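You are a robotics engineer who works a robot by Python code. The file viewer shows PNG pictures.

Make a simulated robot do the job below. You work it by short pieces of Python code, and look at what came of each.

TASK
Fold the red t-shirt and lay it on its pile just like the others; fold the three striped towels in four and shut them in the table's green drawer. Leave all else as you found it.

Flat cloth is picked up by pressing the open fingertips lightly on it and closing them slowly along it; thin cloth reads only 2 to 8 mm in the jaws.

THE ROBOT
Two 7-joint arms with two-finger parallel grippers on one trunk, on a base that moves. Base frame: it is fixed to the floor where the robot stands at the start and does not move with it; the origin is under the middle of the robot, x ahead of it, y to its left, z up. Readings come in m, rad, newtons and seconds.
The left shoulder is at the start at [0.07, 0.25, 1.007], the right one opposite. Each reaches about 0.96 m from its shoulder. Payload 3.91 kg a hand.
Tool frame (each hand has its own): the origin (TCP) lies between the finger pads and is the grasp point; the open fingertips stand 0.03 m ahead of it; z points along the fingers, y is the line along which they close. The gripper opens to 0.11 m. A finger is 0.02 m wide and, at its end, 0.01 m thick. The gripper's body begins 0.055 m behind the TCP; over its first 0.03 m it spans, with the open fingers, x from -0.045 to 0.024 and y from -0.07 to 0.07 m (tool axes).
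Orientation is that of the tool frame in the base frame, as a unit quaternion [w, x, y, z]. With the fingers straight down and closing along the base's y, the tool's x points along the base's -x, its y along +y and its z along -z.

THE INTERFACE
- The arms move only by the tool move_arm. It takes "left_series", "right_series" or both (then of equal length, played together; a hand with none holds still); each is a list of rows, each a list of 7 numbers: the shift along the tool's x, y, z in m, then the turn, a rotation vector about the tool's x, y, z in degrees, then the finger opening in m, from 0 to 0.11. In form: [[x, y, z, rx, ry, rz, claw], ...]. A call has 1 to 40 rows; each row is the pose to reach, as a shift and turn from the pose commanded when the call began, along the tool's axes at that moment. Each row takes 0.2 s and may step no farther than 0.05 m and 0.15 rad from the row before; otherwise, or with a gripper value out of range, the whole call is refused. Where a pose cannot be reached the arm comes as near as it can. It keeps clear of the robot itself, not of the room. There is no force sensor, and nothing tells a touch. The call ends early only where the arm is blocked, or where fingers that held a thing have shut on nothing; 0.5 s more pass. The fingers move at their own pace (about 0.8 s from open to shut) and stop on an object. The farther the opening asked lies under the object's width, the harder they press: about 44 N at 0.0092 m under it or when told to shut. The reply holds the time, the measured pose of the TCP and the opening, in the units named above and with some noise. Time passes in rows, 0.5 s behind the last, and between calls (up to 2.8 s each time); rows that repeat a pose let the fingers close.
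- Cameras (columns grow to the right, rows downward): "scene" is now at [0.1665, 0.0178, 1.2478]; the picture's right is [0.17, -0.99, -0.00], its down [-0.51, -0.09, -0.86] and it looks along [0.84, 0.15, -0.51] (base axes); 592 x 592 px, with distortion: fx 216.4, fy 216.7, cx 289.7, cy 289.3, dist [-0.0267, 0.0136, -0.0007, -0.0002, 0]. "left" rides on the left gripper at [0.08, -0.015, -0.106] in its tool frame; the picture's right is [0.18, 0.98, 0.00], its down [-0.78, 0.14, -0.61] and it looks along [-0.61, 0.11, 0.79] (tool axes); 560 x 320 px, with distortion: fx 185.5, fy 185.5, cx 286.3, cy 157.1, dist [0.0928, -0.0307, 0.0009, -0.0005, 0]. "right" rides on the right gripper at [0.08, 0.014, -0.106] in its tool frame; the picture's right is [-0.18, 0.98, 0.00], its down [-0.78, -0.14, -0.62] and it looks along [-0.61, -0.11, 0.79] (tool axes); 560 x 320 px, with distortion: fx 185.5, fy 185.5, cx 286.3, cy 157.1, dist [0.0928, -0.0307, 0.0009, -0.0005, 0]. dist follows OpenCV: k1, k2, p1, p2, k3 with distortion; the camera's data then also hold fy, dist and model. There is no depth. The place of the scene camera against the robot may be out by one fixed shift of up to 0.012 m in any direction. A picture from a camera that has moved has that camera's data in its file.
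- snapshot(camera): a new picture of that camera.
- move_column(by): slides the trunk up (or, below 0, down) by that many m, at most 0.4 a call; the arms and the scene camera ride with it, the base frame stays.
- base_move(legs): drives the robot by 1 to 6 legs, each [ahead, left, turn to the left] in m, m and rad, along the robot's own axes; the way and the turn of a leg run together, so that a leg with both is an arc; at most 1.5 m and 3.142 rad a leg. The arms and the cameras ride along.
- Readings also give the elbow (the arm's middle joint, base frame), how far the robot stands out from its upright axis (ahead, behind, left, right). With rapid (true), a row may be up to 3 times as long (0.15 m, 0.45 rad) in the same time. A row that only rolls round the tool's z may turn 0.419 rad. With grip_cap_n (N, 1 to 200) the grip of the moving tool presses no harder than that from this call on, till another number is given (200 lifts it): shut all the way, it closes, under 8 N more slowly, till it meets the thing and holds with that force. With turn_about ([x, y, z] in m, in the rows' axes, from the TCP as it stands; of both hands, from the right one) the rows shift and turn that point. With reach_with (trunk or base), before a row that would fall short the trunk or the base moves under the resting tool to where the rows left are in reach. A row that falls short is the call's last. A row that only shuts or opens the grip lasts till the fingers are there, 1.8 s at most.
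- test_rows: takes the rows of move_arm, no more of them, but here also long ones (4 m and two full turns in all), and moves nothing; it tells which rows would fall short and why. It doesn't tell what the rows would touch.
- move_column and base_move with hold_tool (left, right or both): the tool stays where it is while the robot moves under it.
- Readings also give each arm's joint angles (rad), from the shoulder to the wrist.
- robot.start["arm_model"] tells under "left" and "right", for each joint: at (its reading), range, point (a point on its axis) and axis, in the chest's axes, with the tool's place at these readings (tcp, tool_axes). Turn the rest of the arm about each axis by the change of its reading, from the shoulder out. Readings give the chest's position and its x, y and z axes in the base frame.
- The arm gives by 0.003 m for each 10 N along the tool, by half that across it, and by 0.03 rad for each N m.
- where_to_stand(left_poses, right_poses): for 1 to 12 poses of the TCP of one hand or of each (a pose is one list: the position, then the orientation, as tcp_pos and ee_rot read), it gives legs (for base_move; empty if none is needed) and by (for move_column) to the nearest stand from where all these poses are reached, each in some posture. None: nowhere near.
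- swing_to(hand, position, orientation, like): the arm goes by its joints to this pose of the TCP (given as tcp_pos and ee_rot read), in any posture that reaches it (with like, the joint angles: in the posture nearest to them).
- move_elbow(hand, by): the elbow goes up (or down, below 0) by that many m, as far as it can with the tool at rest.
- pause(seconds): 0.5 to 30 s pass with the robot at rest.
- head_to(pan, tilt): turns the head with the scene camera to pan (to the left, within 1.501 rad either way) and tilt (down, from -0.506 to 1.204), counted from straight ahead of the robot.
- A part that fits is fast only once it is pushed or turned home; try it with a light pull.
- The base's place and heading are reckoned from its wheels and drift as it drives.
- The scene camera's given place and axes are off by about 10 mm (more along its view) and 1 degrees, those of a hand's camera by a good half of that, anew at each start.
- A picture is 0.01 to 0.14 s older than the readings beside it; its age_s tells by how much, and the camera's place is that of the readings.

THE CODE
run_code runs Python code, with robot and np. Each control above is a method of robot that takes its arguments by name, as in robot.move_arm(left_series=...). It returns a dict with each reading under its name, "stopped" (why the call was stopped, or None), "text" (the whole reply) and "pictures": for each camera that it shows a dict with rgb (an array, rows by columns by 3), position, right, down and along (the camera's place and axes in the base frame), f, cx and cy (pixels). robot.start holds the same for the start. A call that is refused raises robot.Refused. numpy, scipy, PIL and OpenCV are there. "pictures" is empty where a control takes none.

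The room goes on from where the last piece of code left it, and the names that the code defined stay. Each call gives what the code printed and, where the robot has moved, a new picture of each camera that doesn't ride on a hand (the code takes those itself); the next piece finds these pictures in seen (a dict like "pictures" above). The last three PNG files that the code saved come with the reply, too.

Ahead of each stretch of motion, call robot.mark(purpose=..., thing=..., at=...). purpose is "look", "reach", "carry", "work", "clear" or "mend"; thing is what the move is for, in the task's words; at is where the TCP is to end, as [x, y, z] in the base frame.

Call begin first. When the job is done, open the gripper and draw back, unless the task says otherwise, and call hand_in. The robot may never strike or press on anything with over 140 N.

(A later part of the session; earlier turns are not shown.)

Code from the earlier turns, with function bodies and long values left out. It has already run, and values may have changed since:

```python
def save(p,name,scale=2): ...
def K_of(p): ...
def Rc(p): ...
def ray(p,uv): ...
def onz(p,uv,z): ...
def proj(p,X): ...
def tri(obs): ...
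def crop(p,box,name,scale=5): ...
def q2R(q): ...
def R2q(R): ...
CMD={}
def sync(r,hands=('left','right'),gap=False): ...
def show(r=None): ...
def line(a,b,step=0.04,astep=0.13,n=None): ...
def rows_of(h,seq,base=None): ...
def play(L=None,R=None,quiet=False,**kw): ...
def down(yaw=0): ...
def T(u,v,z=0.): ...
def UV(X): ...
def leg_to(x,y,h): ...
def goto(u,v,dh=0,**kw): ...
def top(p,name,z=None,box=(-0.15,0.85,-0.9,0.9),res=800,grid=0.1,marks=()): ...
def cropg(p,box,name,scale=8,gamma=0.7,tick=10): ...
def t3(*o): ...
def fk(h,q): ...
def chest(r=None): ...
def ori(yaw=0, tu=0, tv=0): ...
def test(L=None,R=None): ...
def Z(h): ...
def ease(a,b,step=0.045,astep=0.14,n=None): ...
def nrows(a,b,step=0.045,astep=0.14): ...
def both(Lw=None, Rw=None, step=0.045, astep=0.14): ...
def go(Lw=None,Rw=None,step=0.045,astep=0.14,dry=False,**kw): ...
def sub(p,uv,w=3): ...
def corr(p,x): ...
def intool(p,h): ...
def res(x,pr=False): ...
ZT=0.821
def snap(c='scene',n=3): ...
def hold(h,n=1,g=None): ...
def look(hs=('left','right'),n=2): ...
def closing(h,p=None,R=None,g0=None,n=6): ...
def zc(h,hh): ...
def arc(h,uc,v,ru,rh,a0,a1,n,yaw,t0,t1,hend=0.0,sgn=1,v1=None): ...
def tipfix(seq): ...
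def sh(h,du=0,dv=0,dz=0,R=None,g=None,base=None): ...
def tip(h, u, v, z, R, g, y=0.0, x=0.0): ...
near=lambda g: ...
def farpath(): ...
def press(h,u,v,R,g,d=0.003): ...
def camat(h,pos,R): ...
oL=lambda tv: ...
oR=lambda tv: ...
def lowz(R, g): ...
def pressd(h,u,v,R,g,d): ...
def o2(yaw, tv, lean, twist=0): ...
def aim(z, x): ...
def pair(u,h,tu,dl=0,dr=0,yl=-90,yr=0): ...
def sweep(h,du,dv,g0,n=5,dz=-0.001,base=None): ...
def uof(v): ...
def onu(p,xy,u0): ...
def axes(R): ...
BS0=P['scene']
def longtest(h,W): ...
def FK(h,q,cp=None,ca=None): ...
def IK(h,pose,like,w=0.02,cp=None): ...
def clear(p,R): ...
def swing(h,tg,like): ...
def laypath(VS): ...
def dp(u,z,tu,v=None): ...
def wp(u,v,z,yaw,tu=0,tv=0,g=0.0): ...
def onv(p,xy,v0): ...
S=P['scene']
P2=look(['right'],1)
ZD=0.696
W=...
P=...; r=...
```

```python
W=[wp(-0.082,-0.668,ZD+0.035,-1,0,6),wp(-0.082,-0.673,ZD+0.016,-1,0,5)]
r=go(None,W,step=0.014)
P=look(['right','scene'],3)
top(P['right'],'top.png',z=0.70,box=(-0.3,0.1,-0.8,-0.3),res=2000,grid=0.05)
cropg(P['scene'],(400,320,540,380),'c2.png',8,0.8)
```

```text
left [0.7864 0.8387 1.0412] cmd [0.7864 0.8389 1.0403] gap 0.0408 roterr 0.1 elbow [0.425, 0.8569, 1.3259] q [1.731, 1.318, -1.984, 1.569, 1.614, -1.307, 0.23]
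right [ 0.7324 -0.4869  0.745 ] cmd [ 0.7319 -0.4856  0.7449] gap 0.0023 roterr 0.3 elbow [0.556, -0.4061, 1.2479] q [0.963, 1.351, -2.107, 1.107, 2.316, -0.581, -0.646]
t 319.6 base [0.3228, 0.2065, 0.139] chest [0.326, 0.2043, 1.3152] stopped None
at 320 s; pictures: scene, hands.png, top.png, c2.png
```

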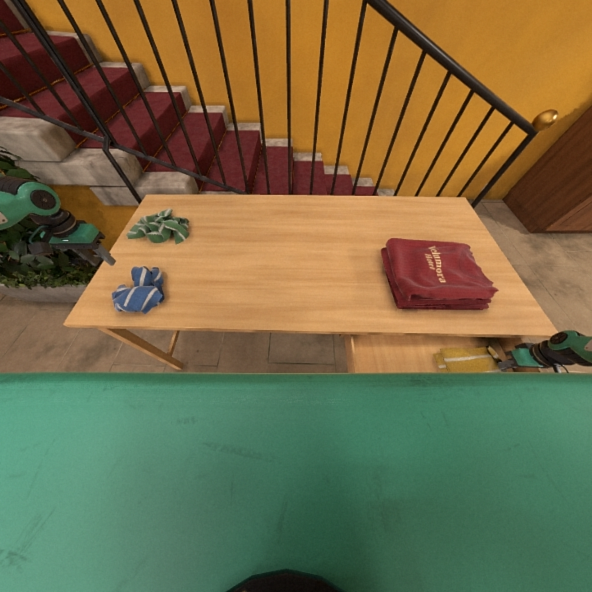

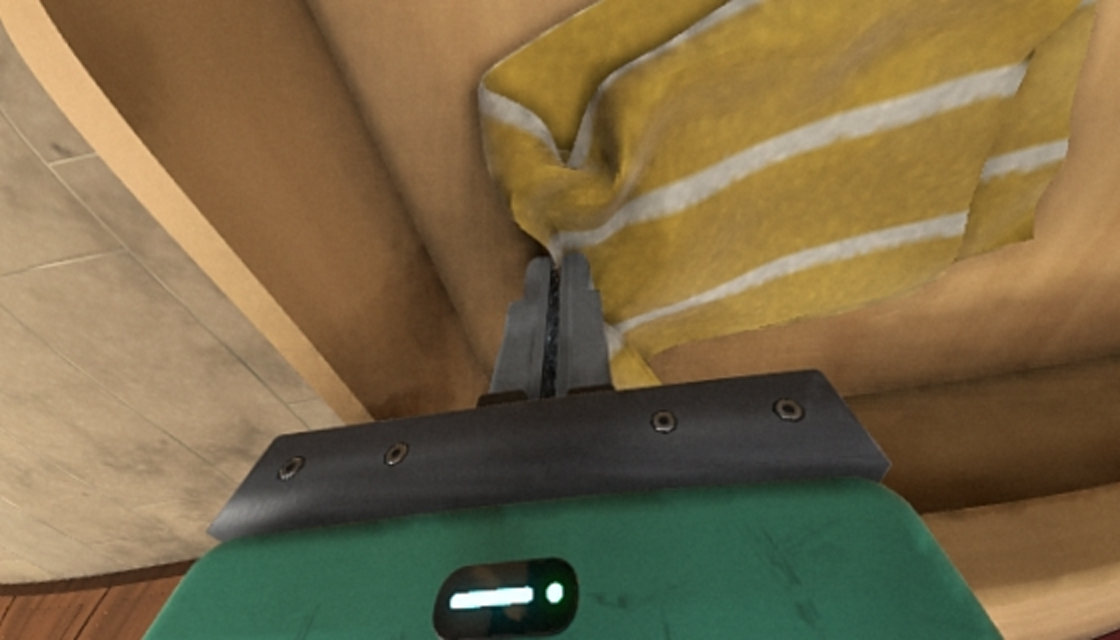

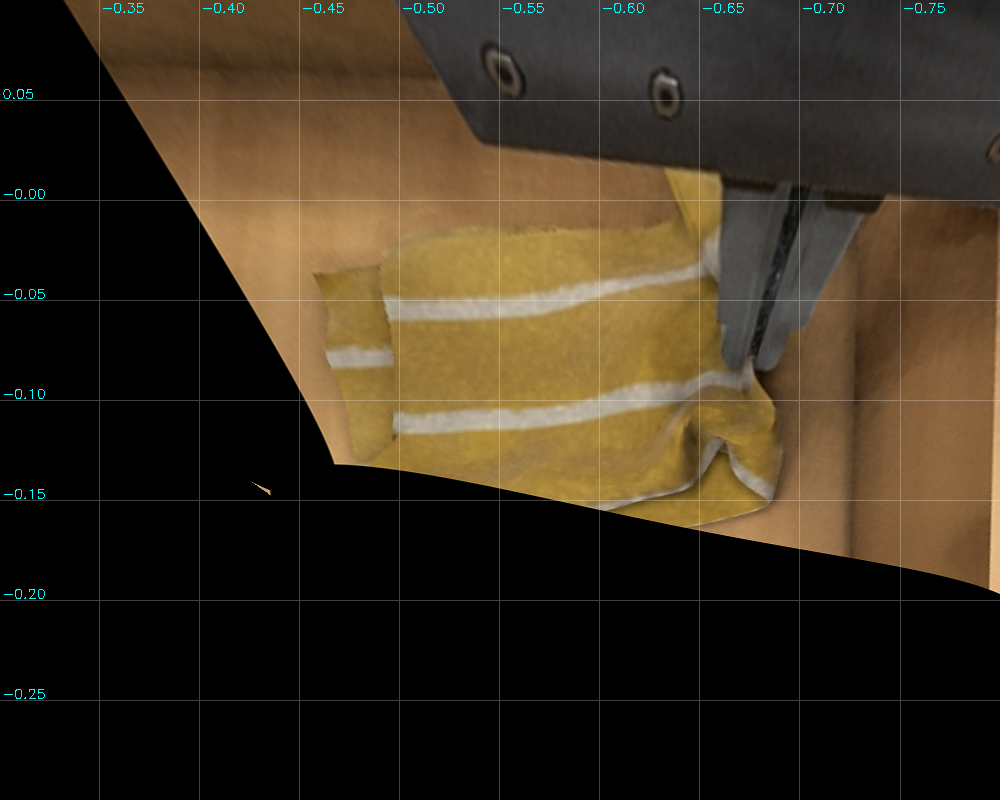

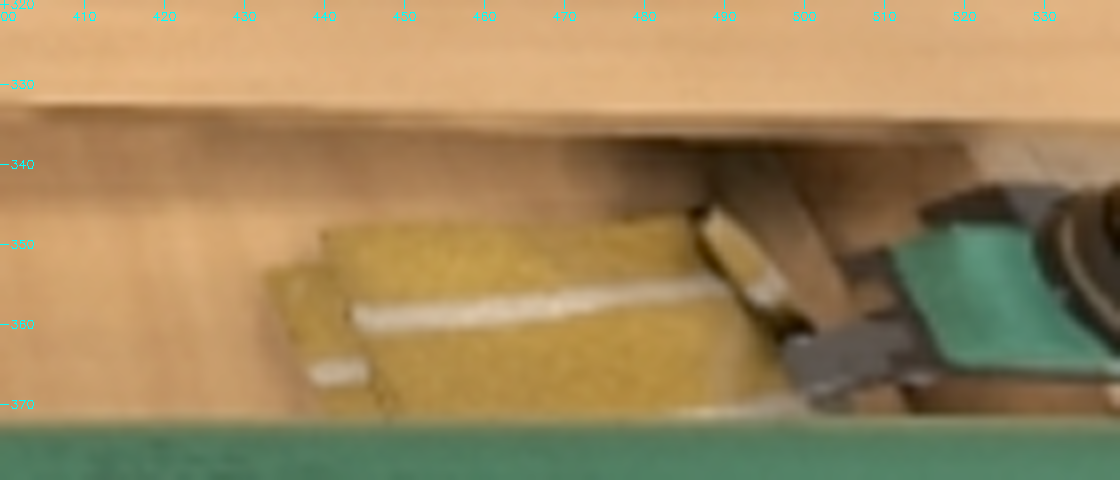

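```python
W=[wp(-0.082,-0.683,ZD+0.016,-1,0,3,0.026),wp(-0.082,-0.687,ZD+0.05,-1,0,3,0.028),wp(-0.095,-0.66,ZD+0.11,-1,0,0,0.03),wp(-0.11,-0.57,ZD+0.17,-1,0,0,0.036)]
robot.mark(purpose='clear',thing='yellow striped towel',at=[float(x) for x in W[-1][0]])
r=go(None,W,step=[0.003,0.015,0.035,0.04])
P=look(['right','scene'],3)
top(P['right'],'top.png',z=0.705,box=(-0.3,0.1,-0.8,-0.3),res=2000,grid=0.05)
cropg(P['scene'],(400,320,540,380),'c2.png',8,0.8)
```

```text
left [0.7862 0.8386 1.0406] cmd [0.7864 0.8389 1.0403] gap 0.0408 roterr 0.0 elbow [0.4249, 0.8569, 1.325] q [1.691, 1.318, -1.944, 1.566, 1.606, -1.311, 0.23]
right [ 0.6907 -0.3852  0.8991] cmd [ 0.6908 -0.3843  0.899 ] gap 0.0364 roterr 0.4 elbow [0.4109, -0.434, 1.332] q [1.253, 1.789, -1.974, 1.859, 1.403, -0.864, 0.141]
t 322.4 base [0.3227, 0.2065, 0.139] chest [0.3256, 0.2043, 1.3173] stopped None
at 322 s; pictures: scene, hands.png, top.png, c2.png
```

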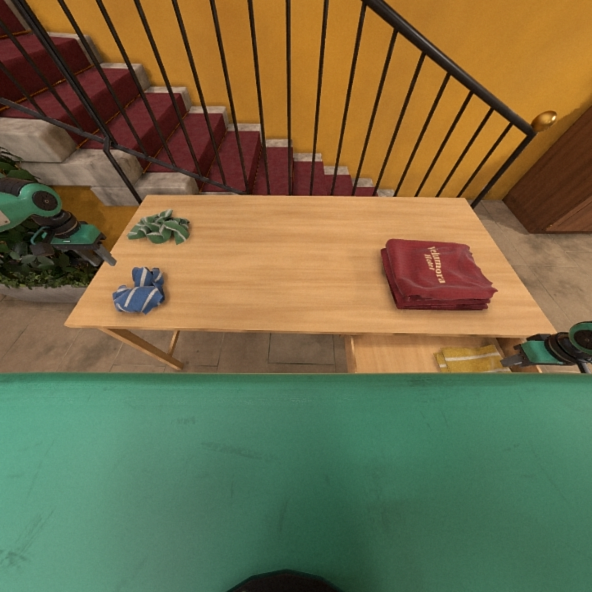

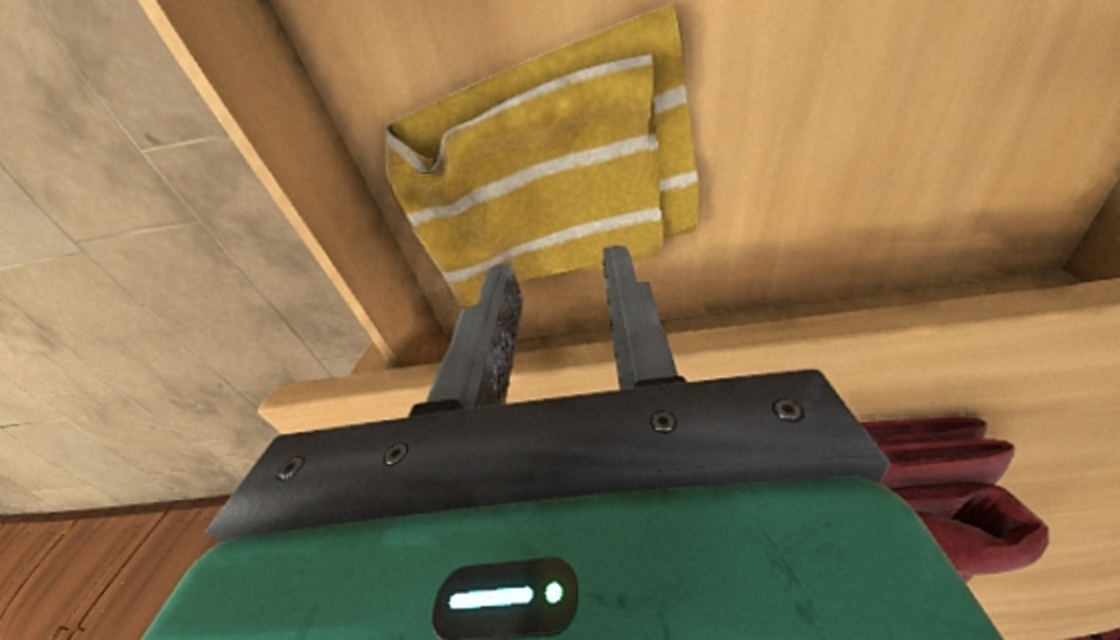

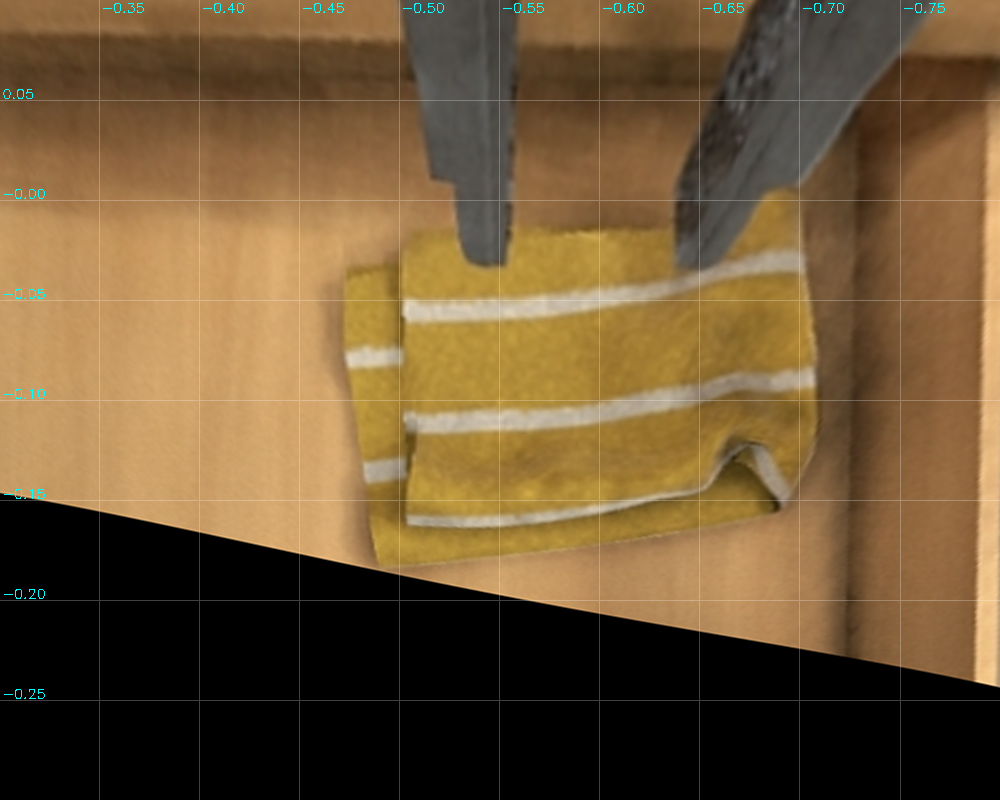

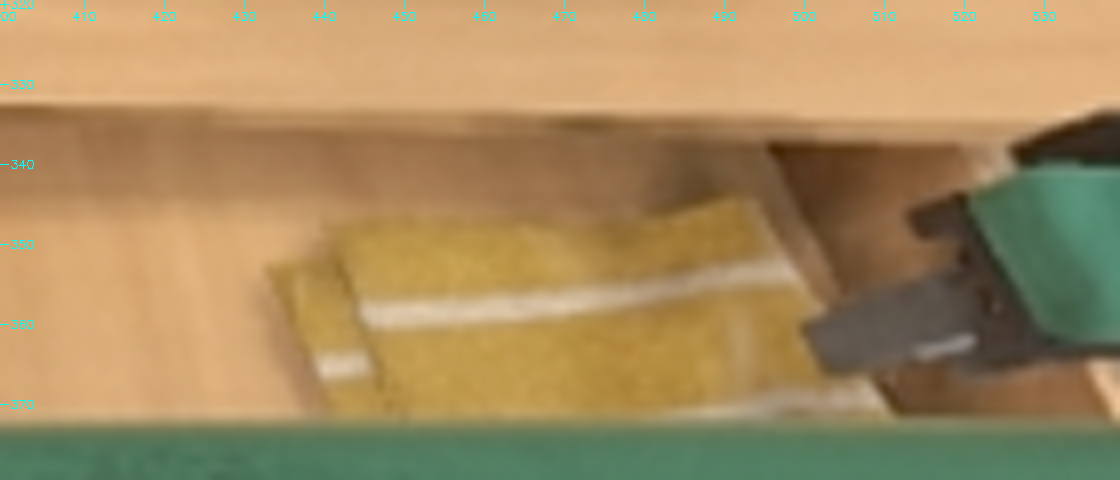

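```python
P=look(['left','scene'],10)
BL1=P['left']; BS1=P['scene']
cropg(BL1,(200,0,370,155),'c.png',7,0.7)
cropg(BS0,(70,230,150,300),'c2.png',13,0.7)
top(BL1,'top.png',z=ZT+0.015,box=(0.0,0.35,0.45,0.85),res=2600,grid=0.05)
```

```text
at 322 s; pictures: c.png, c2.png, top.png
```

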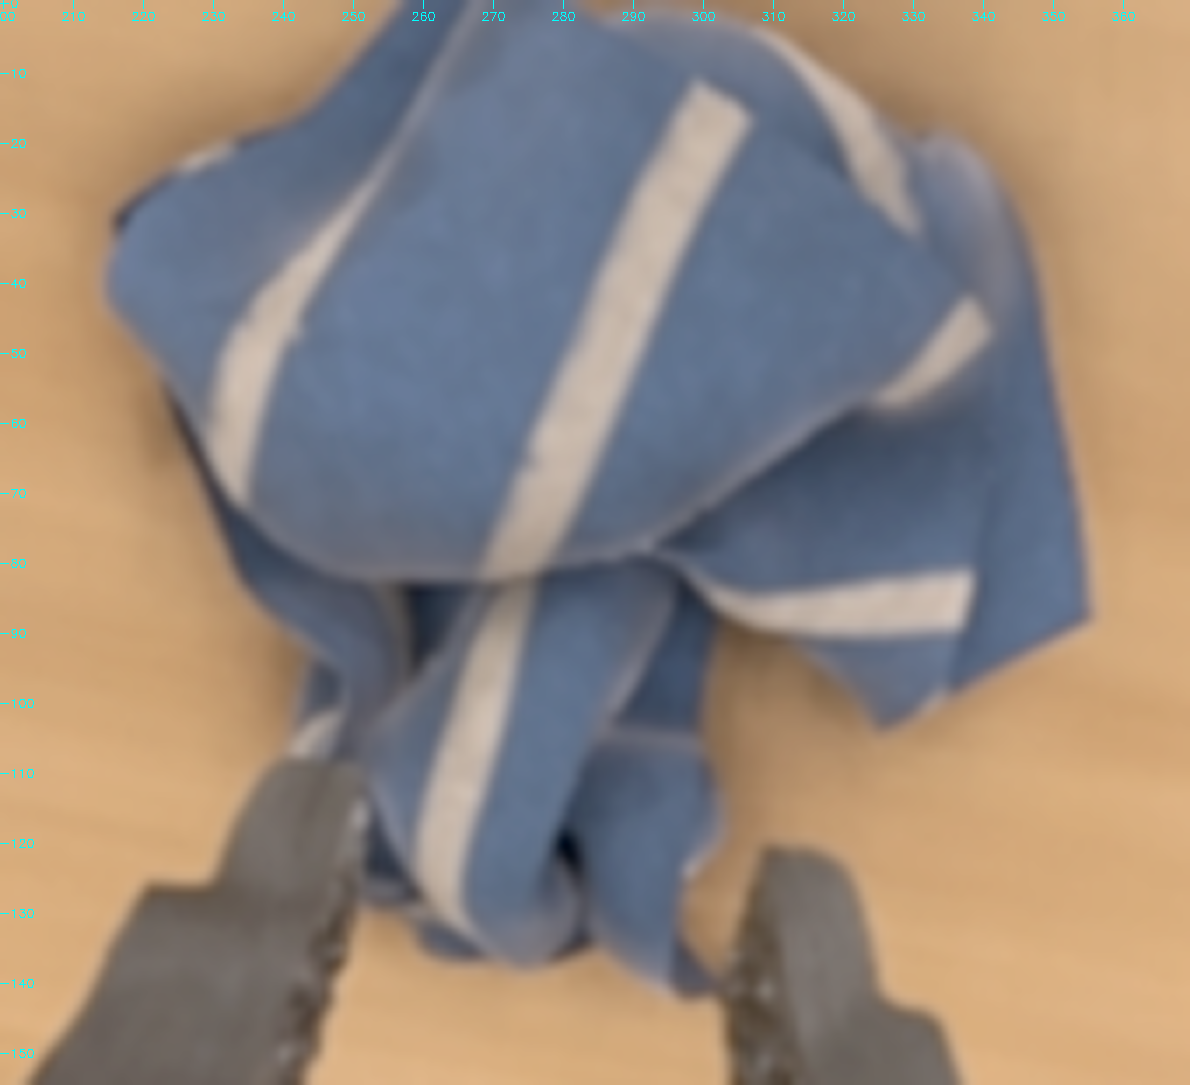

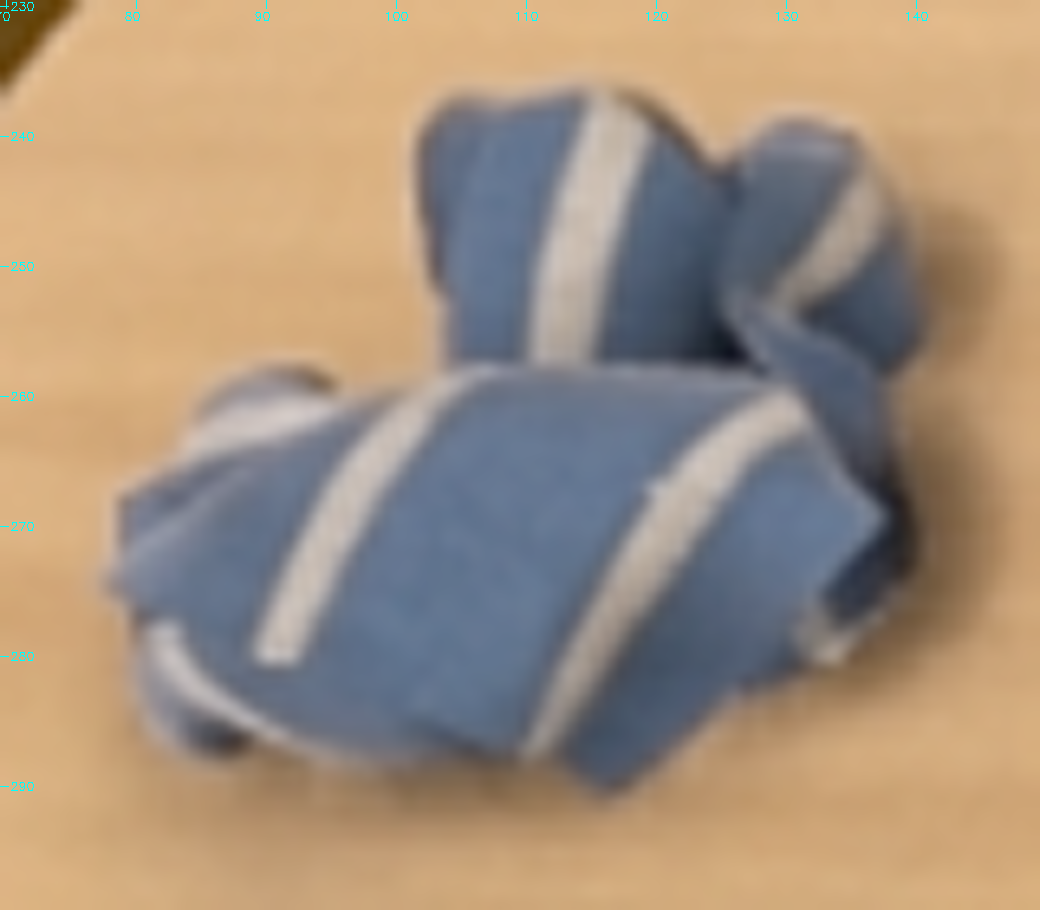

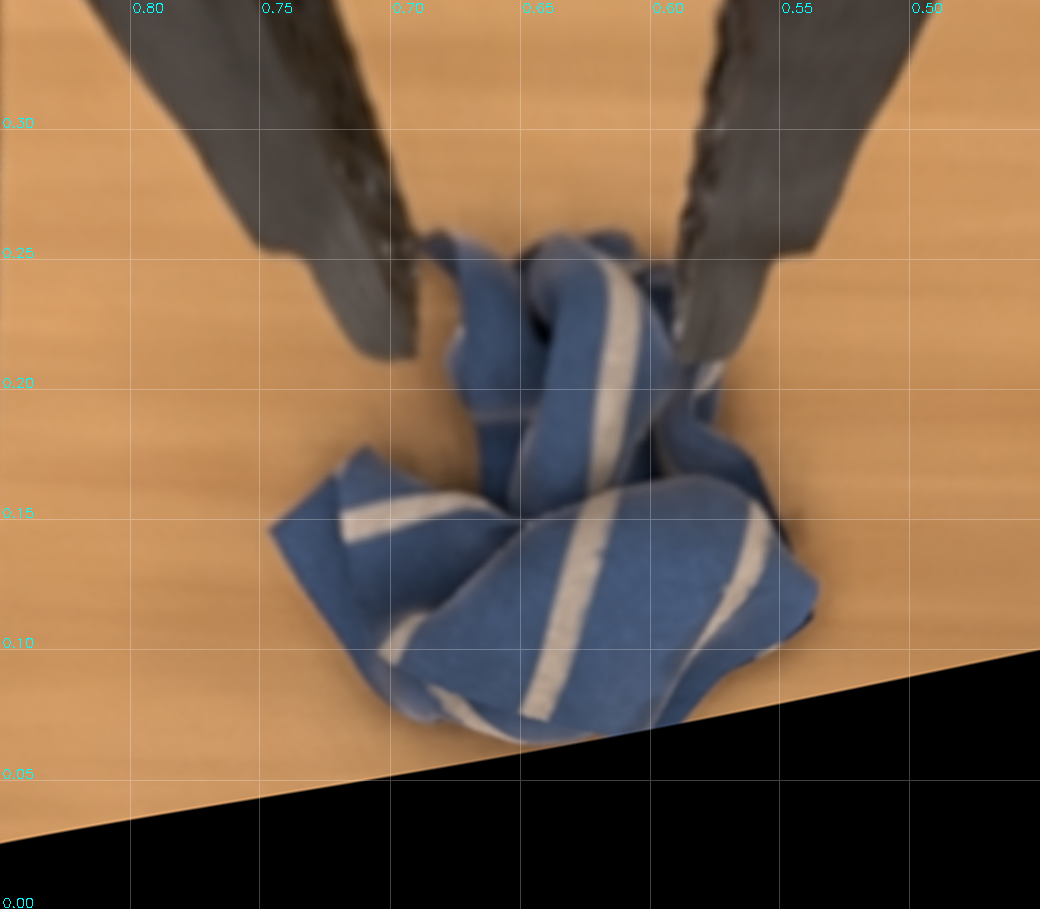

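```python
print(UV(onz(BL1,(355.5,87.5),ZT+0.001).ravel()))
t3((BL1,(303,14.5)),(BS0,(91,280.5)))
t3((BL1,(339.5,45)),(BS0,(78.5,273.5)))
for z in (0,0.01,0.02): print(z,UV(onz(BS0,(116,290.7),ZT+z).ravel()),UV(onz(BS0,(110.5,287.5),ZT+z).ravel()))
robot.mark(purpose='reach',thing='blue striped towel',at=[float(x) for x in T(0.06,0.585,ZT+0.03)])
r=goto(-0.40,0.33,0.0,hold_tool='left')
show()
P=look(['left','scene'],5)
top(P['scene'],'top.png',box=(-0.1,0.8,-0.5,0.95))
```

```text
[0.1489 0.752  0.822 ]
[0.0776 0.6419 0.8556] [array([-2.3,  3.1]), array([-1.3,  0.9])]
[0.1003 0.6929 0.8561] [array([-4.2,  4.2]), array([-2.3,  1.4])]
0 [0.0681 0.5854 0.821 ] [0.0794 0.6072 0.821 ]
0.01 [0.0618 0.5757 0.831 ] [0.0728 0.5971 0.831 ]
0.02 [0.0555 0.5659 0.841 ] [0.0663 0.5869 0.841 ]
base uv [-0.3984  0.3276  0.    ] -0.008999999999999994
left [0.7869 0.8358 1.0415] cmd [0.7869 0.8358 1.0415] gap 0.0408 roterr 0.0 elbow [0.5212, 1.0779, 1.3348] q [1.689, 1.004, -1.943, 1.927, 1.534, -1.29, 0.925]
right [ 0.6515 -0.1268  0.8987] cmd [ 0.6515 -0.1268  0.8987] gap 0.0364 roterr 0.0 elbow [0.3679, -0.171, 1.3289] q [1.253, 1.796, -1.967, 1.864, 1.408, -0.871, 0.138]
t 328.4 base [0.2919, 0.4699, 0.117] chest [0.2951, 0.4678, 1.3143] stopped None
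at 328 s; pictures: scene, hands.png, top.png
```

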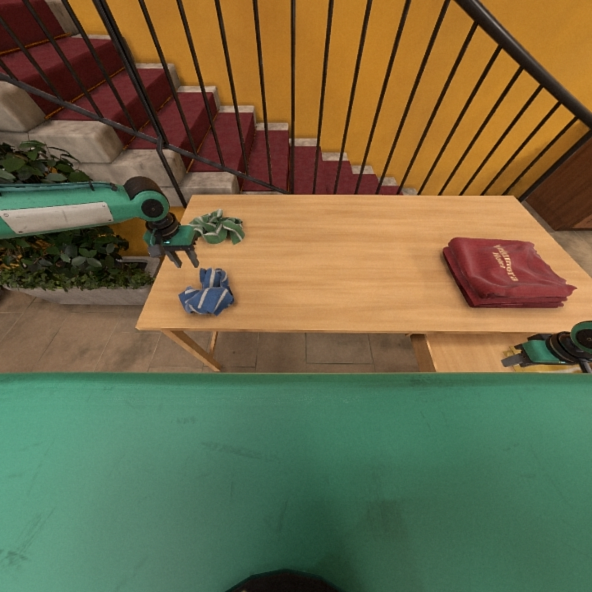

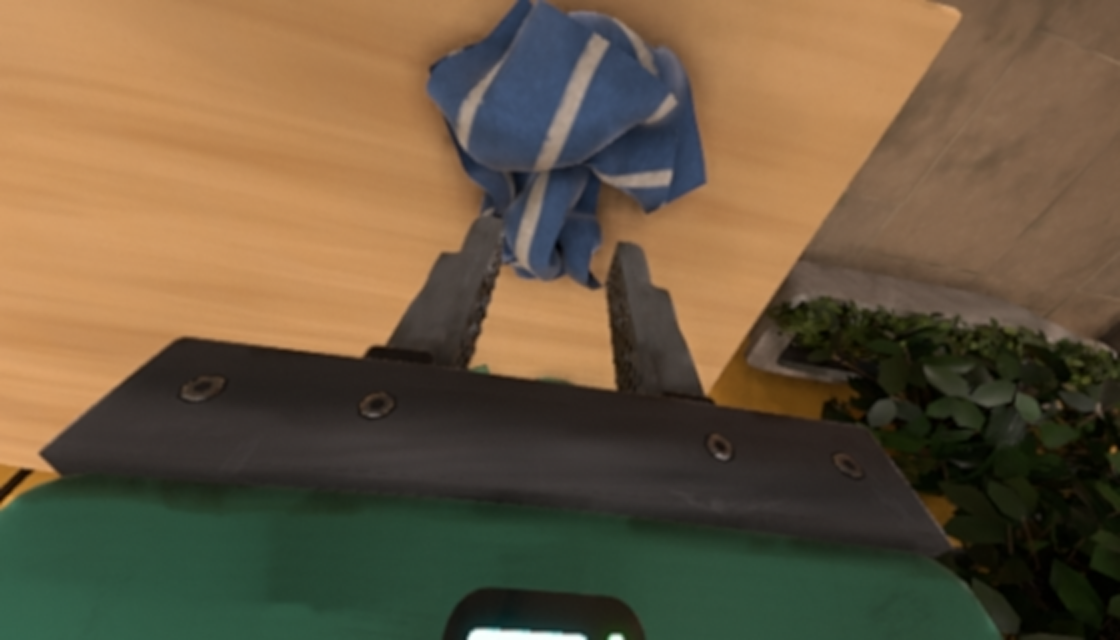

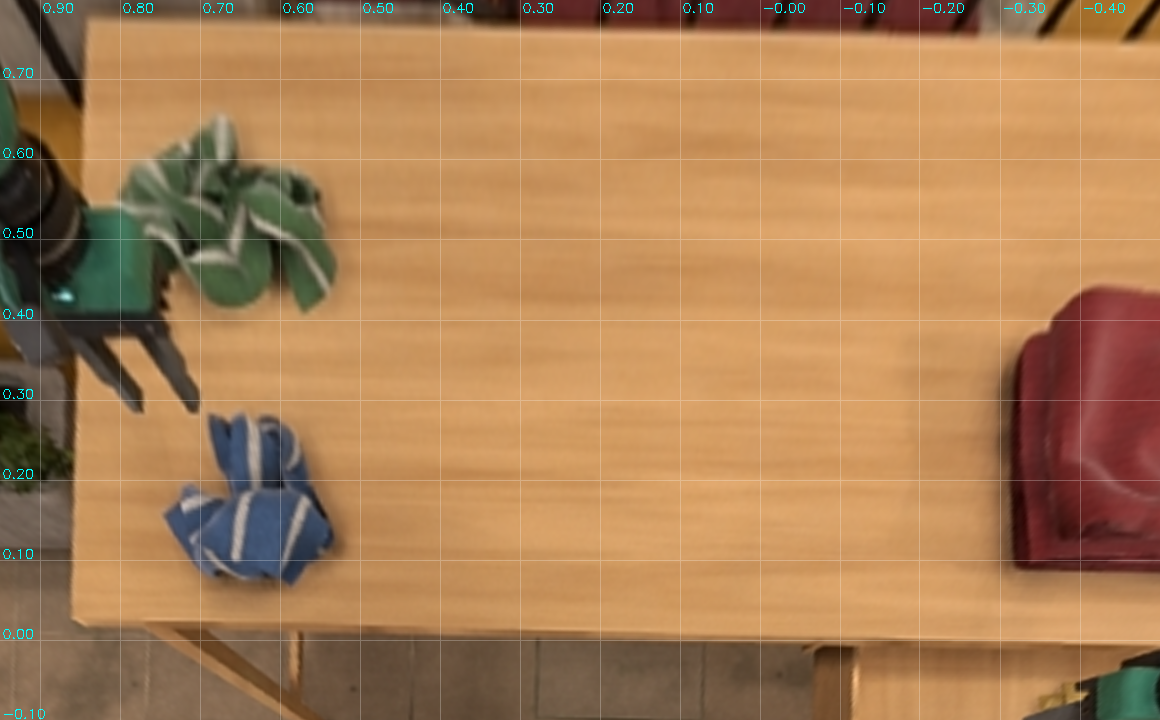

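```python
BL2=P['left']; BS2=P['scene']
print(UV(onz(BL2,(352.7,90.5),ZT+0.001).ravel()))
RB=ori(-8,0,0); RA=ori(100,0,0)
WR=[wp(-0.05,-0.20,ZT+0.13,10,0,0,0.036),wp(0.07,0.15,ZT+0.15,50,0,0,0.036),wp(0.065,0.49,ZT+0.12,92,0,0,0.036),tip('right',0.068,0.58,ZT+0.065,RA,0.036)]
WL=[CMD['left'],tip('left',0.145,0.68,ZT+0.16,ori(-3),0.036),tip('left',0.148,0.74,ZT+0.10,RB,0.034),tip('left',0.148,0.75,ZT+0.06,RB,0.034)]
r=go(WL,WR,dry=True)
if 'every' in r['text']:
    r=go(WL,WR)
    P=look(['left','right','scene'],5)
```

```text
[0.1546 0.7476 0.822 ]
every row is in reach
left [0.7808 0.9591 0.9098] cmd [0.7809 0.9577 0.911 ] gap 0.0348 roterr 0.2 elbow [0.4861, 1.093, 1.2871] q [1.477, 1.094, -2.011, 1.677, 1.457, -1.056, 0.489]
right [0.7215 0.78   0.9184] cmd [0.7229 0.7789 0.919 ] gap 0.0364 roterr 0.3 elbow [0.7241, 0.417, 1.1971] q [1.262, -0.328, -1.789, 1.14, 1.34, -1.349, -0.223]
t 334.4 base [0.2919, 0.4698, 0.117] chest [0.2962, 0.4723, 1.3139] stopped None
at 334 s; pictures: scene, hands.png
```

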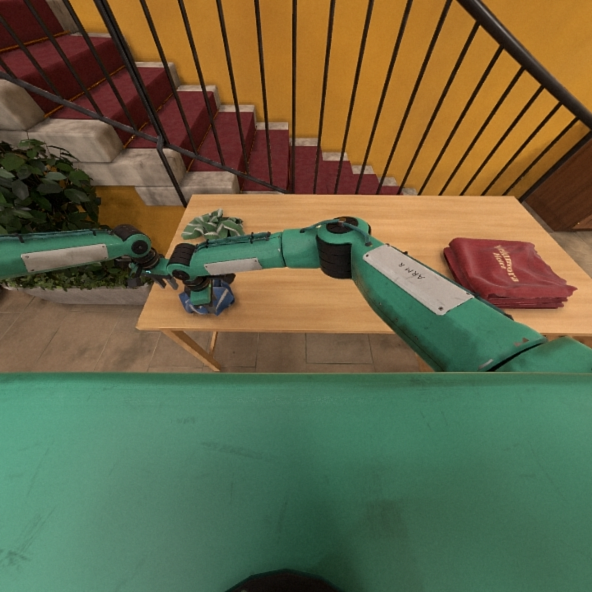

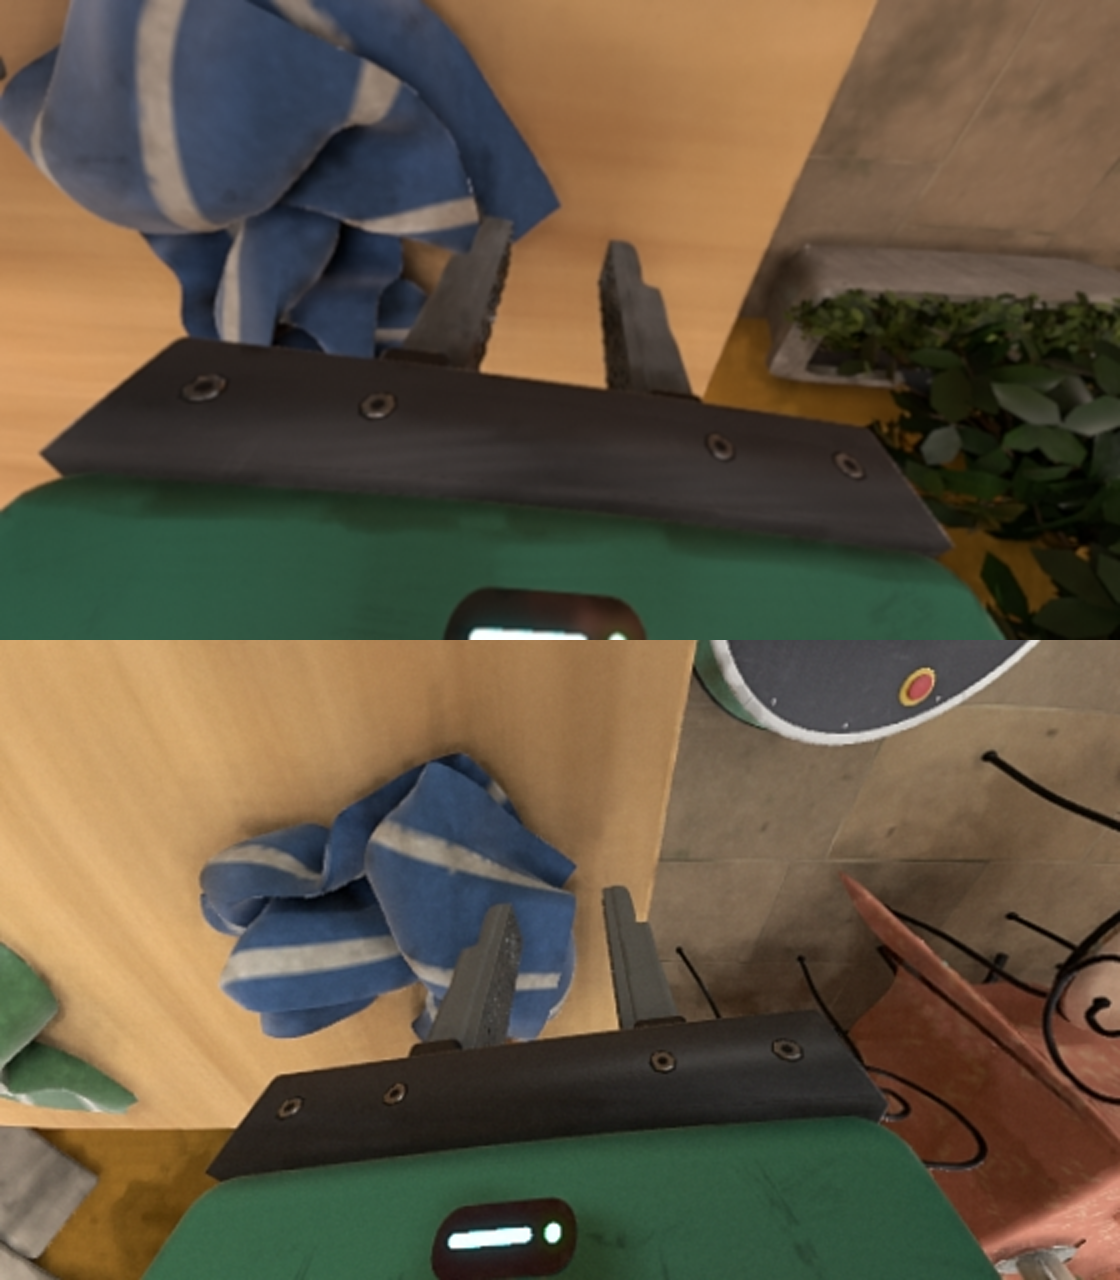

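```python
L_=P['left']; R_=P['right']
cropg(R_,(220,60,320,170),'c.png',9,0.7)
cropg(BS2,(170,260,245,325),'c2.png',13,0.7)
cropg(L_,(190,20,320,140),'c3.png',8,0.7)
print('B',UV(onz(L_,(279.3,103.3),ZT+0.001).ravel()))
t3((L_,(279.3,103.3)),(BL2,(352.7,90.5)))
t3((L_,(237.5,105)),(BL2,(335.5,89)))
for z in (0,0.01,0.02): print('A',z,UV(onz(R_,(288,113),ZT+z).ravel()))
```

```text
B [0.1537 0.7502 0.822 ]
[0.1562 0.75   0.8159] [array([0., 0.]), array([ 0., -0.])]
[0.1507 0.7129 0.8412] [array([0.4, 1.2]), array([ 0. , -0.8])]
A 0 [0.0582 0.5898 0.821 ]
A 0.01 [0.0583 0.5853 0.831 ]
A 0.02 [0.0584 0.5808 0.841 ]
at 334 s; pictures: c.png, c2.png, c3.png
```

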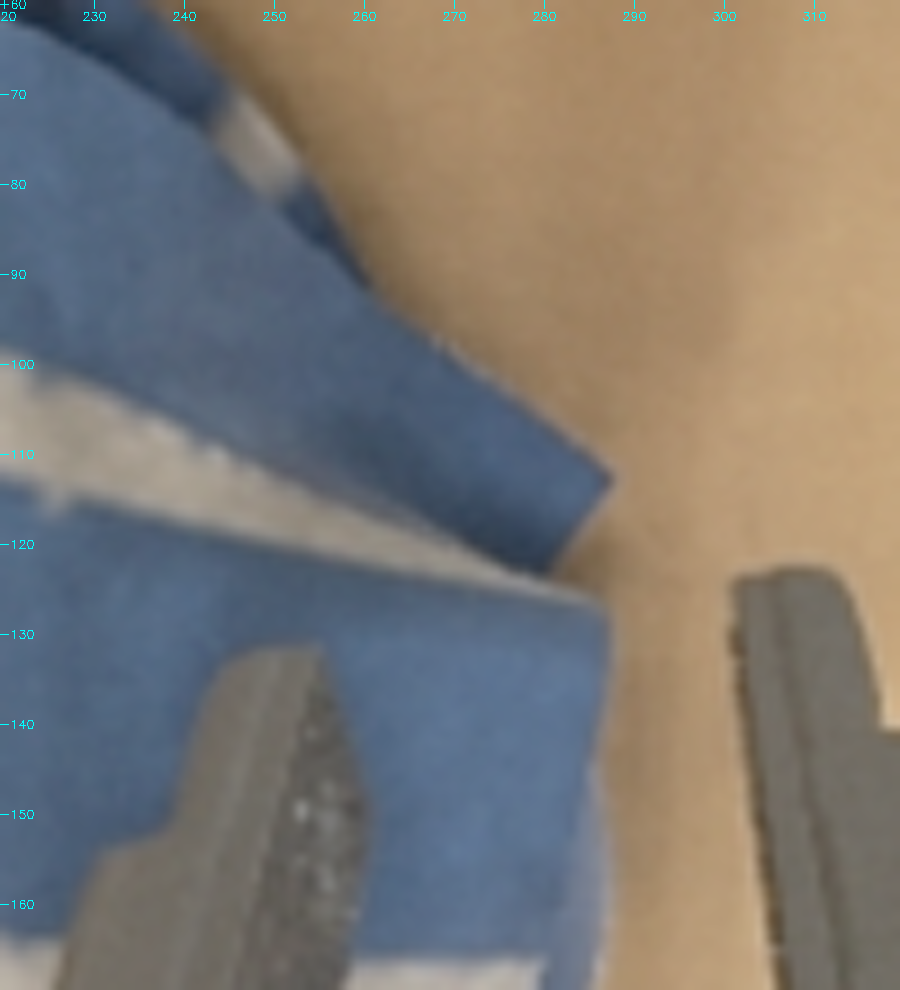

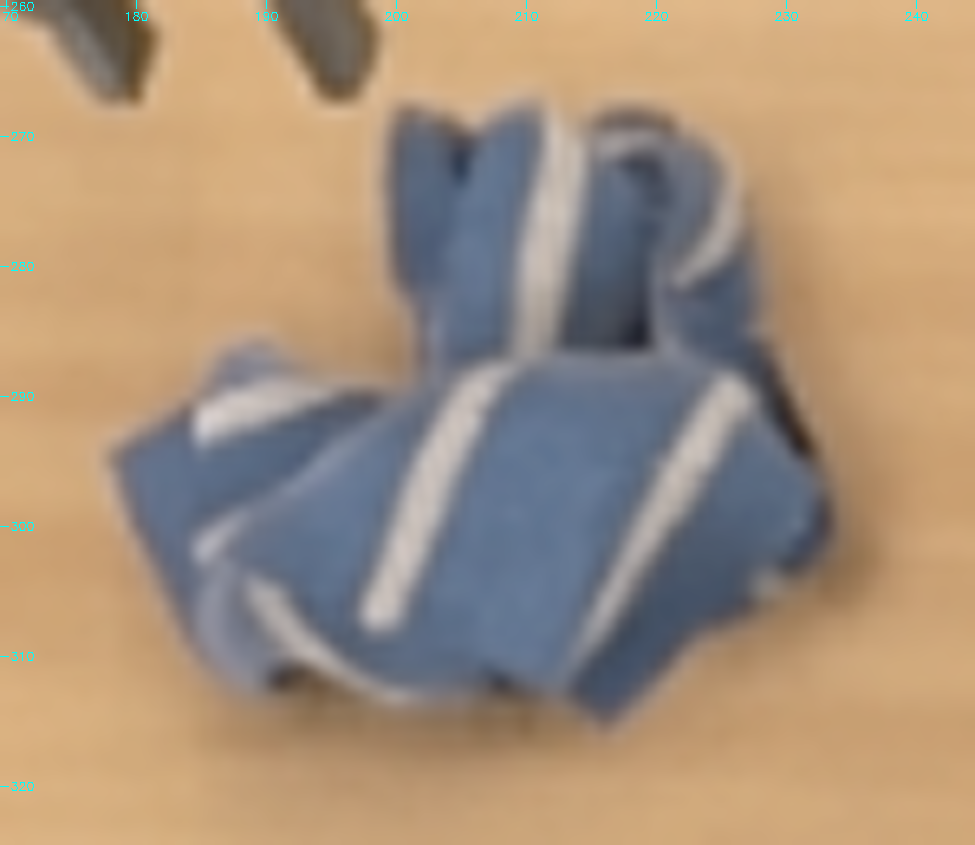

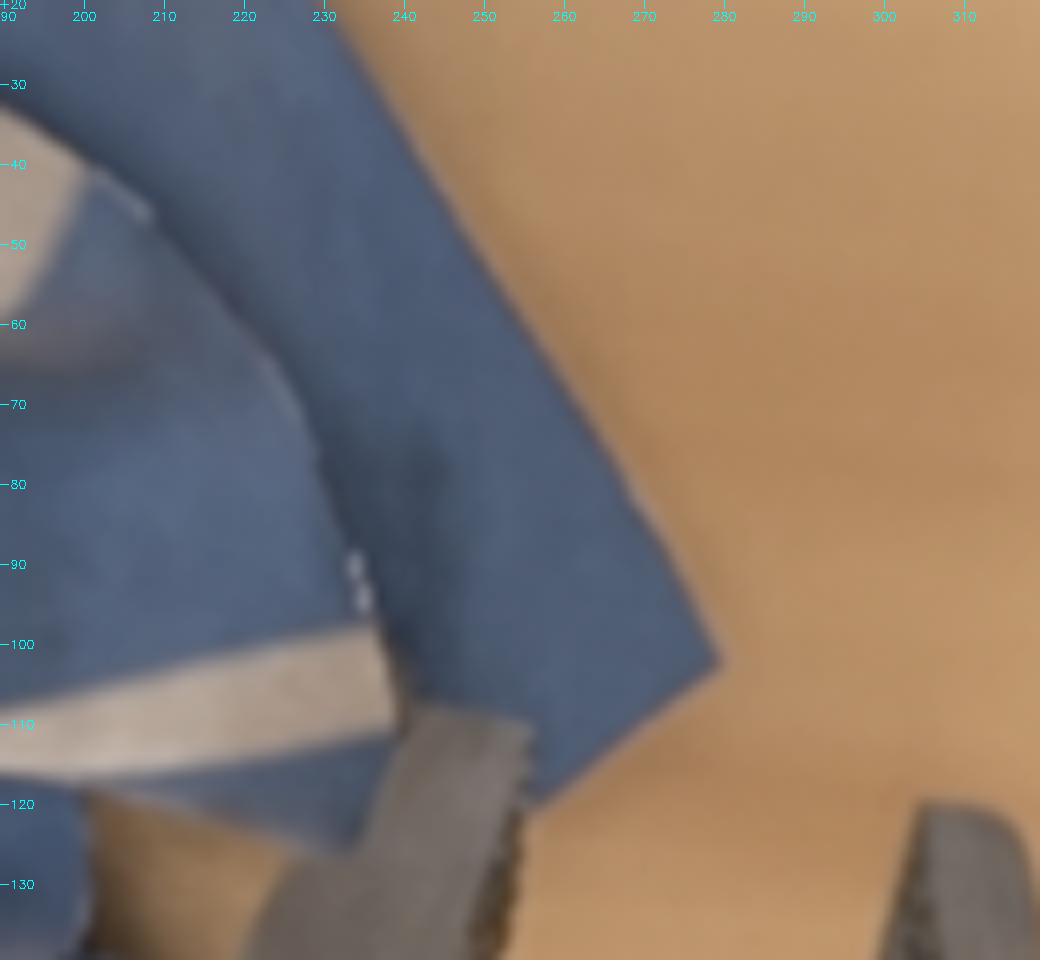

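```python
t3((R_,(287.5,113)),(BS2,(216,315.3)))
t3((R_,(286,126.5)),(BS2,(213,311.3)))
t3((R_,(261,92)),(BS2,(223,309)))
t3((R_,(280,167)),(BS2,(198.6,307.8)))
t3((R_,(214,62)),(BS2,(232.5,298.5)))
t3((R_,(287.5,113)),(BS0,(116,290.7)))
top(R_,'top.png',z=ZT+0.005,box=(0.0,0.2,0.5,0.7),res=4500,grid=0.02)
print(UV(np.array(R_['position'])))
```

```text
[0.0588 0.5801 0.841 ] [array([ 0.1, -0.7]), array([-0.2, -0.1])]
[0.0605 0.582  0.8675] [array([ 0. , -0.2]), array([-0., -0.])]
[0.0848 0.5609 0.8366] [array([-0. , -0.2]), array([-0., -0.])]
[0.068  0.627  0.8755] [array([-1. ,  1.8]), array([0.5, 0.4])]
[0.1221 0.5326 0.8433] [array([-1.5, -2.3]), array([-0.5,  0.2])]
[0.0615 0.5825 0.8288] [array([-2.4, -3.3]), array([-1.8,  0.5])]
[0.0603 0.4999 1.0213]
at 334 s; pictures: top.png
```

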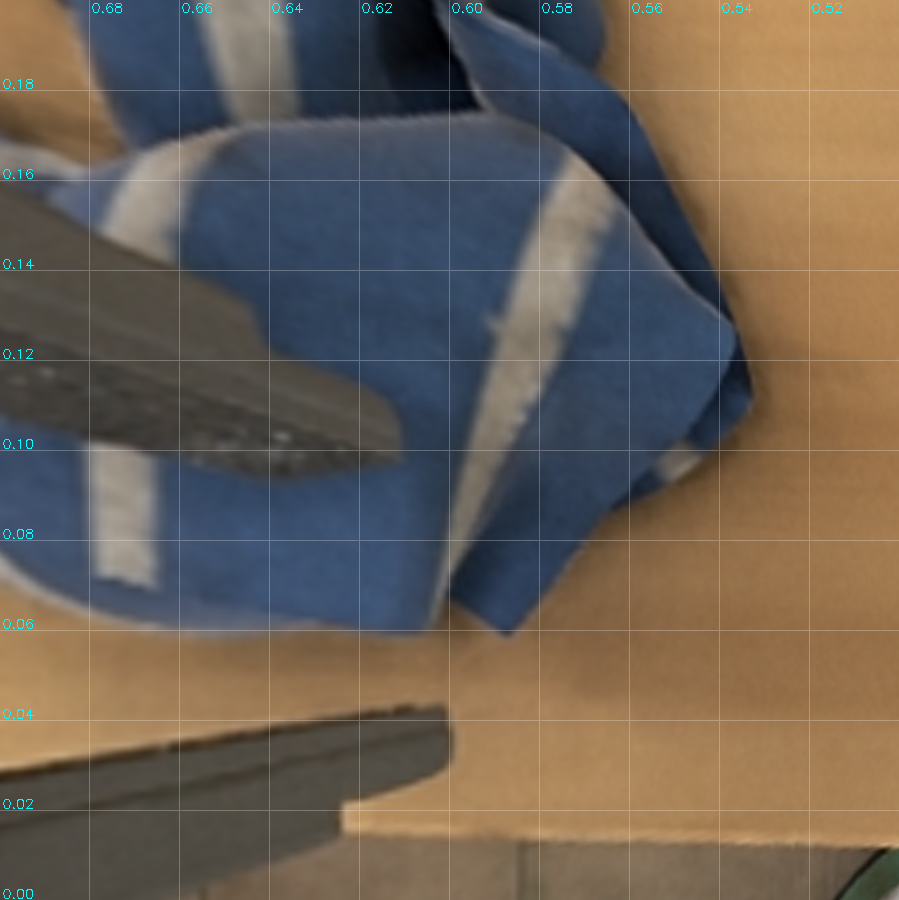

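```python
g0=0.032
RA=ori(72,0,0); RB=ori(-8,0,0)
PA=pressd('right',0.0635,0.575,RA,g0,0.003); PB=pressd('left',0.153,0.744,RB,g0,0.003)
robot.mark(purpose='reach',thing='blue striped towel',at=[float(x) for x in PA[0]])
Lw,Rw=both([sh('left',dz=0.045,base=PB),sh('left',dz=0.008,base=PB),PB],[sh('right',dv=-0.008,dz=0.05,base=PA),sh('right',dv=-0.002,dz=0.008,base=PA),PA],step=[0.03,0.016,0.005])
Lw+=sweep('left',-0.002,-0.0145,g0,n=5,dz=0,base=PB); Rw+=sweep('right',0.014,-0.0045,g0,n=5,dz=0,base=PA)
r=play(Lw,Rw)
P=look(['left','right'],3)
```

```text
left [0.7861 0.9398 0.851 ] cmd [0.7864 0.9377 0.847 ] gap 0.0 roterr 0.4 elbow [0.517, 1.0751, 1.2599] q [1.367, 0.995, -2.026, 1.581, 1.422, -0.944, 0.529]
right [0.7293 0.7737 0.8572] cmd [0.7335 0.7707 0.85  ] gap 0.0 roterr 0.6 elbow [0.7068, 0.4169, 1.157] q [1.143, -0.335, -1.813, 1.021, 1.258, -1.281, 0.187]
t 337.6 base [0.2919, 0.4699, 0.119] chest [0.2928, 0.4705, 1.315] stopped None
at 338 s; pictures: scene, hands.png
```

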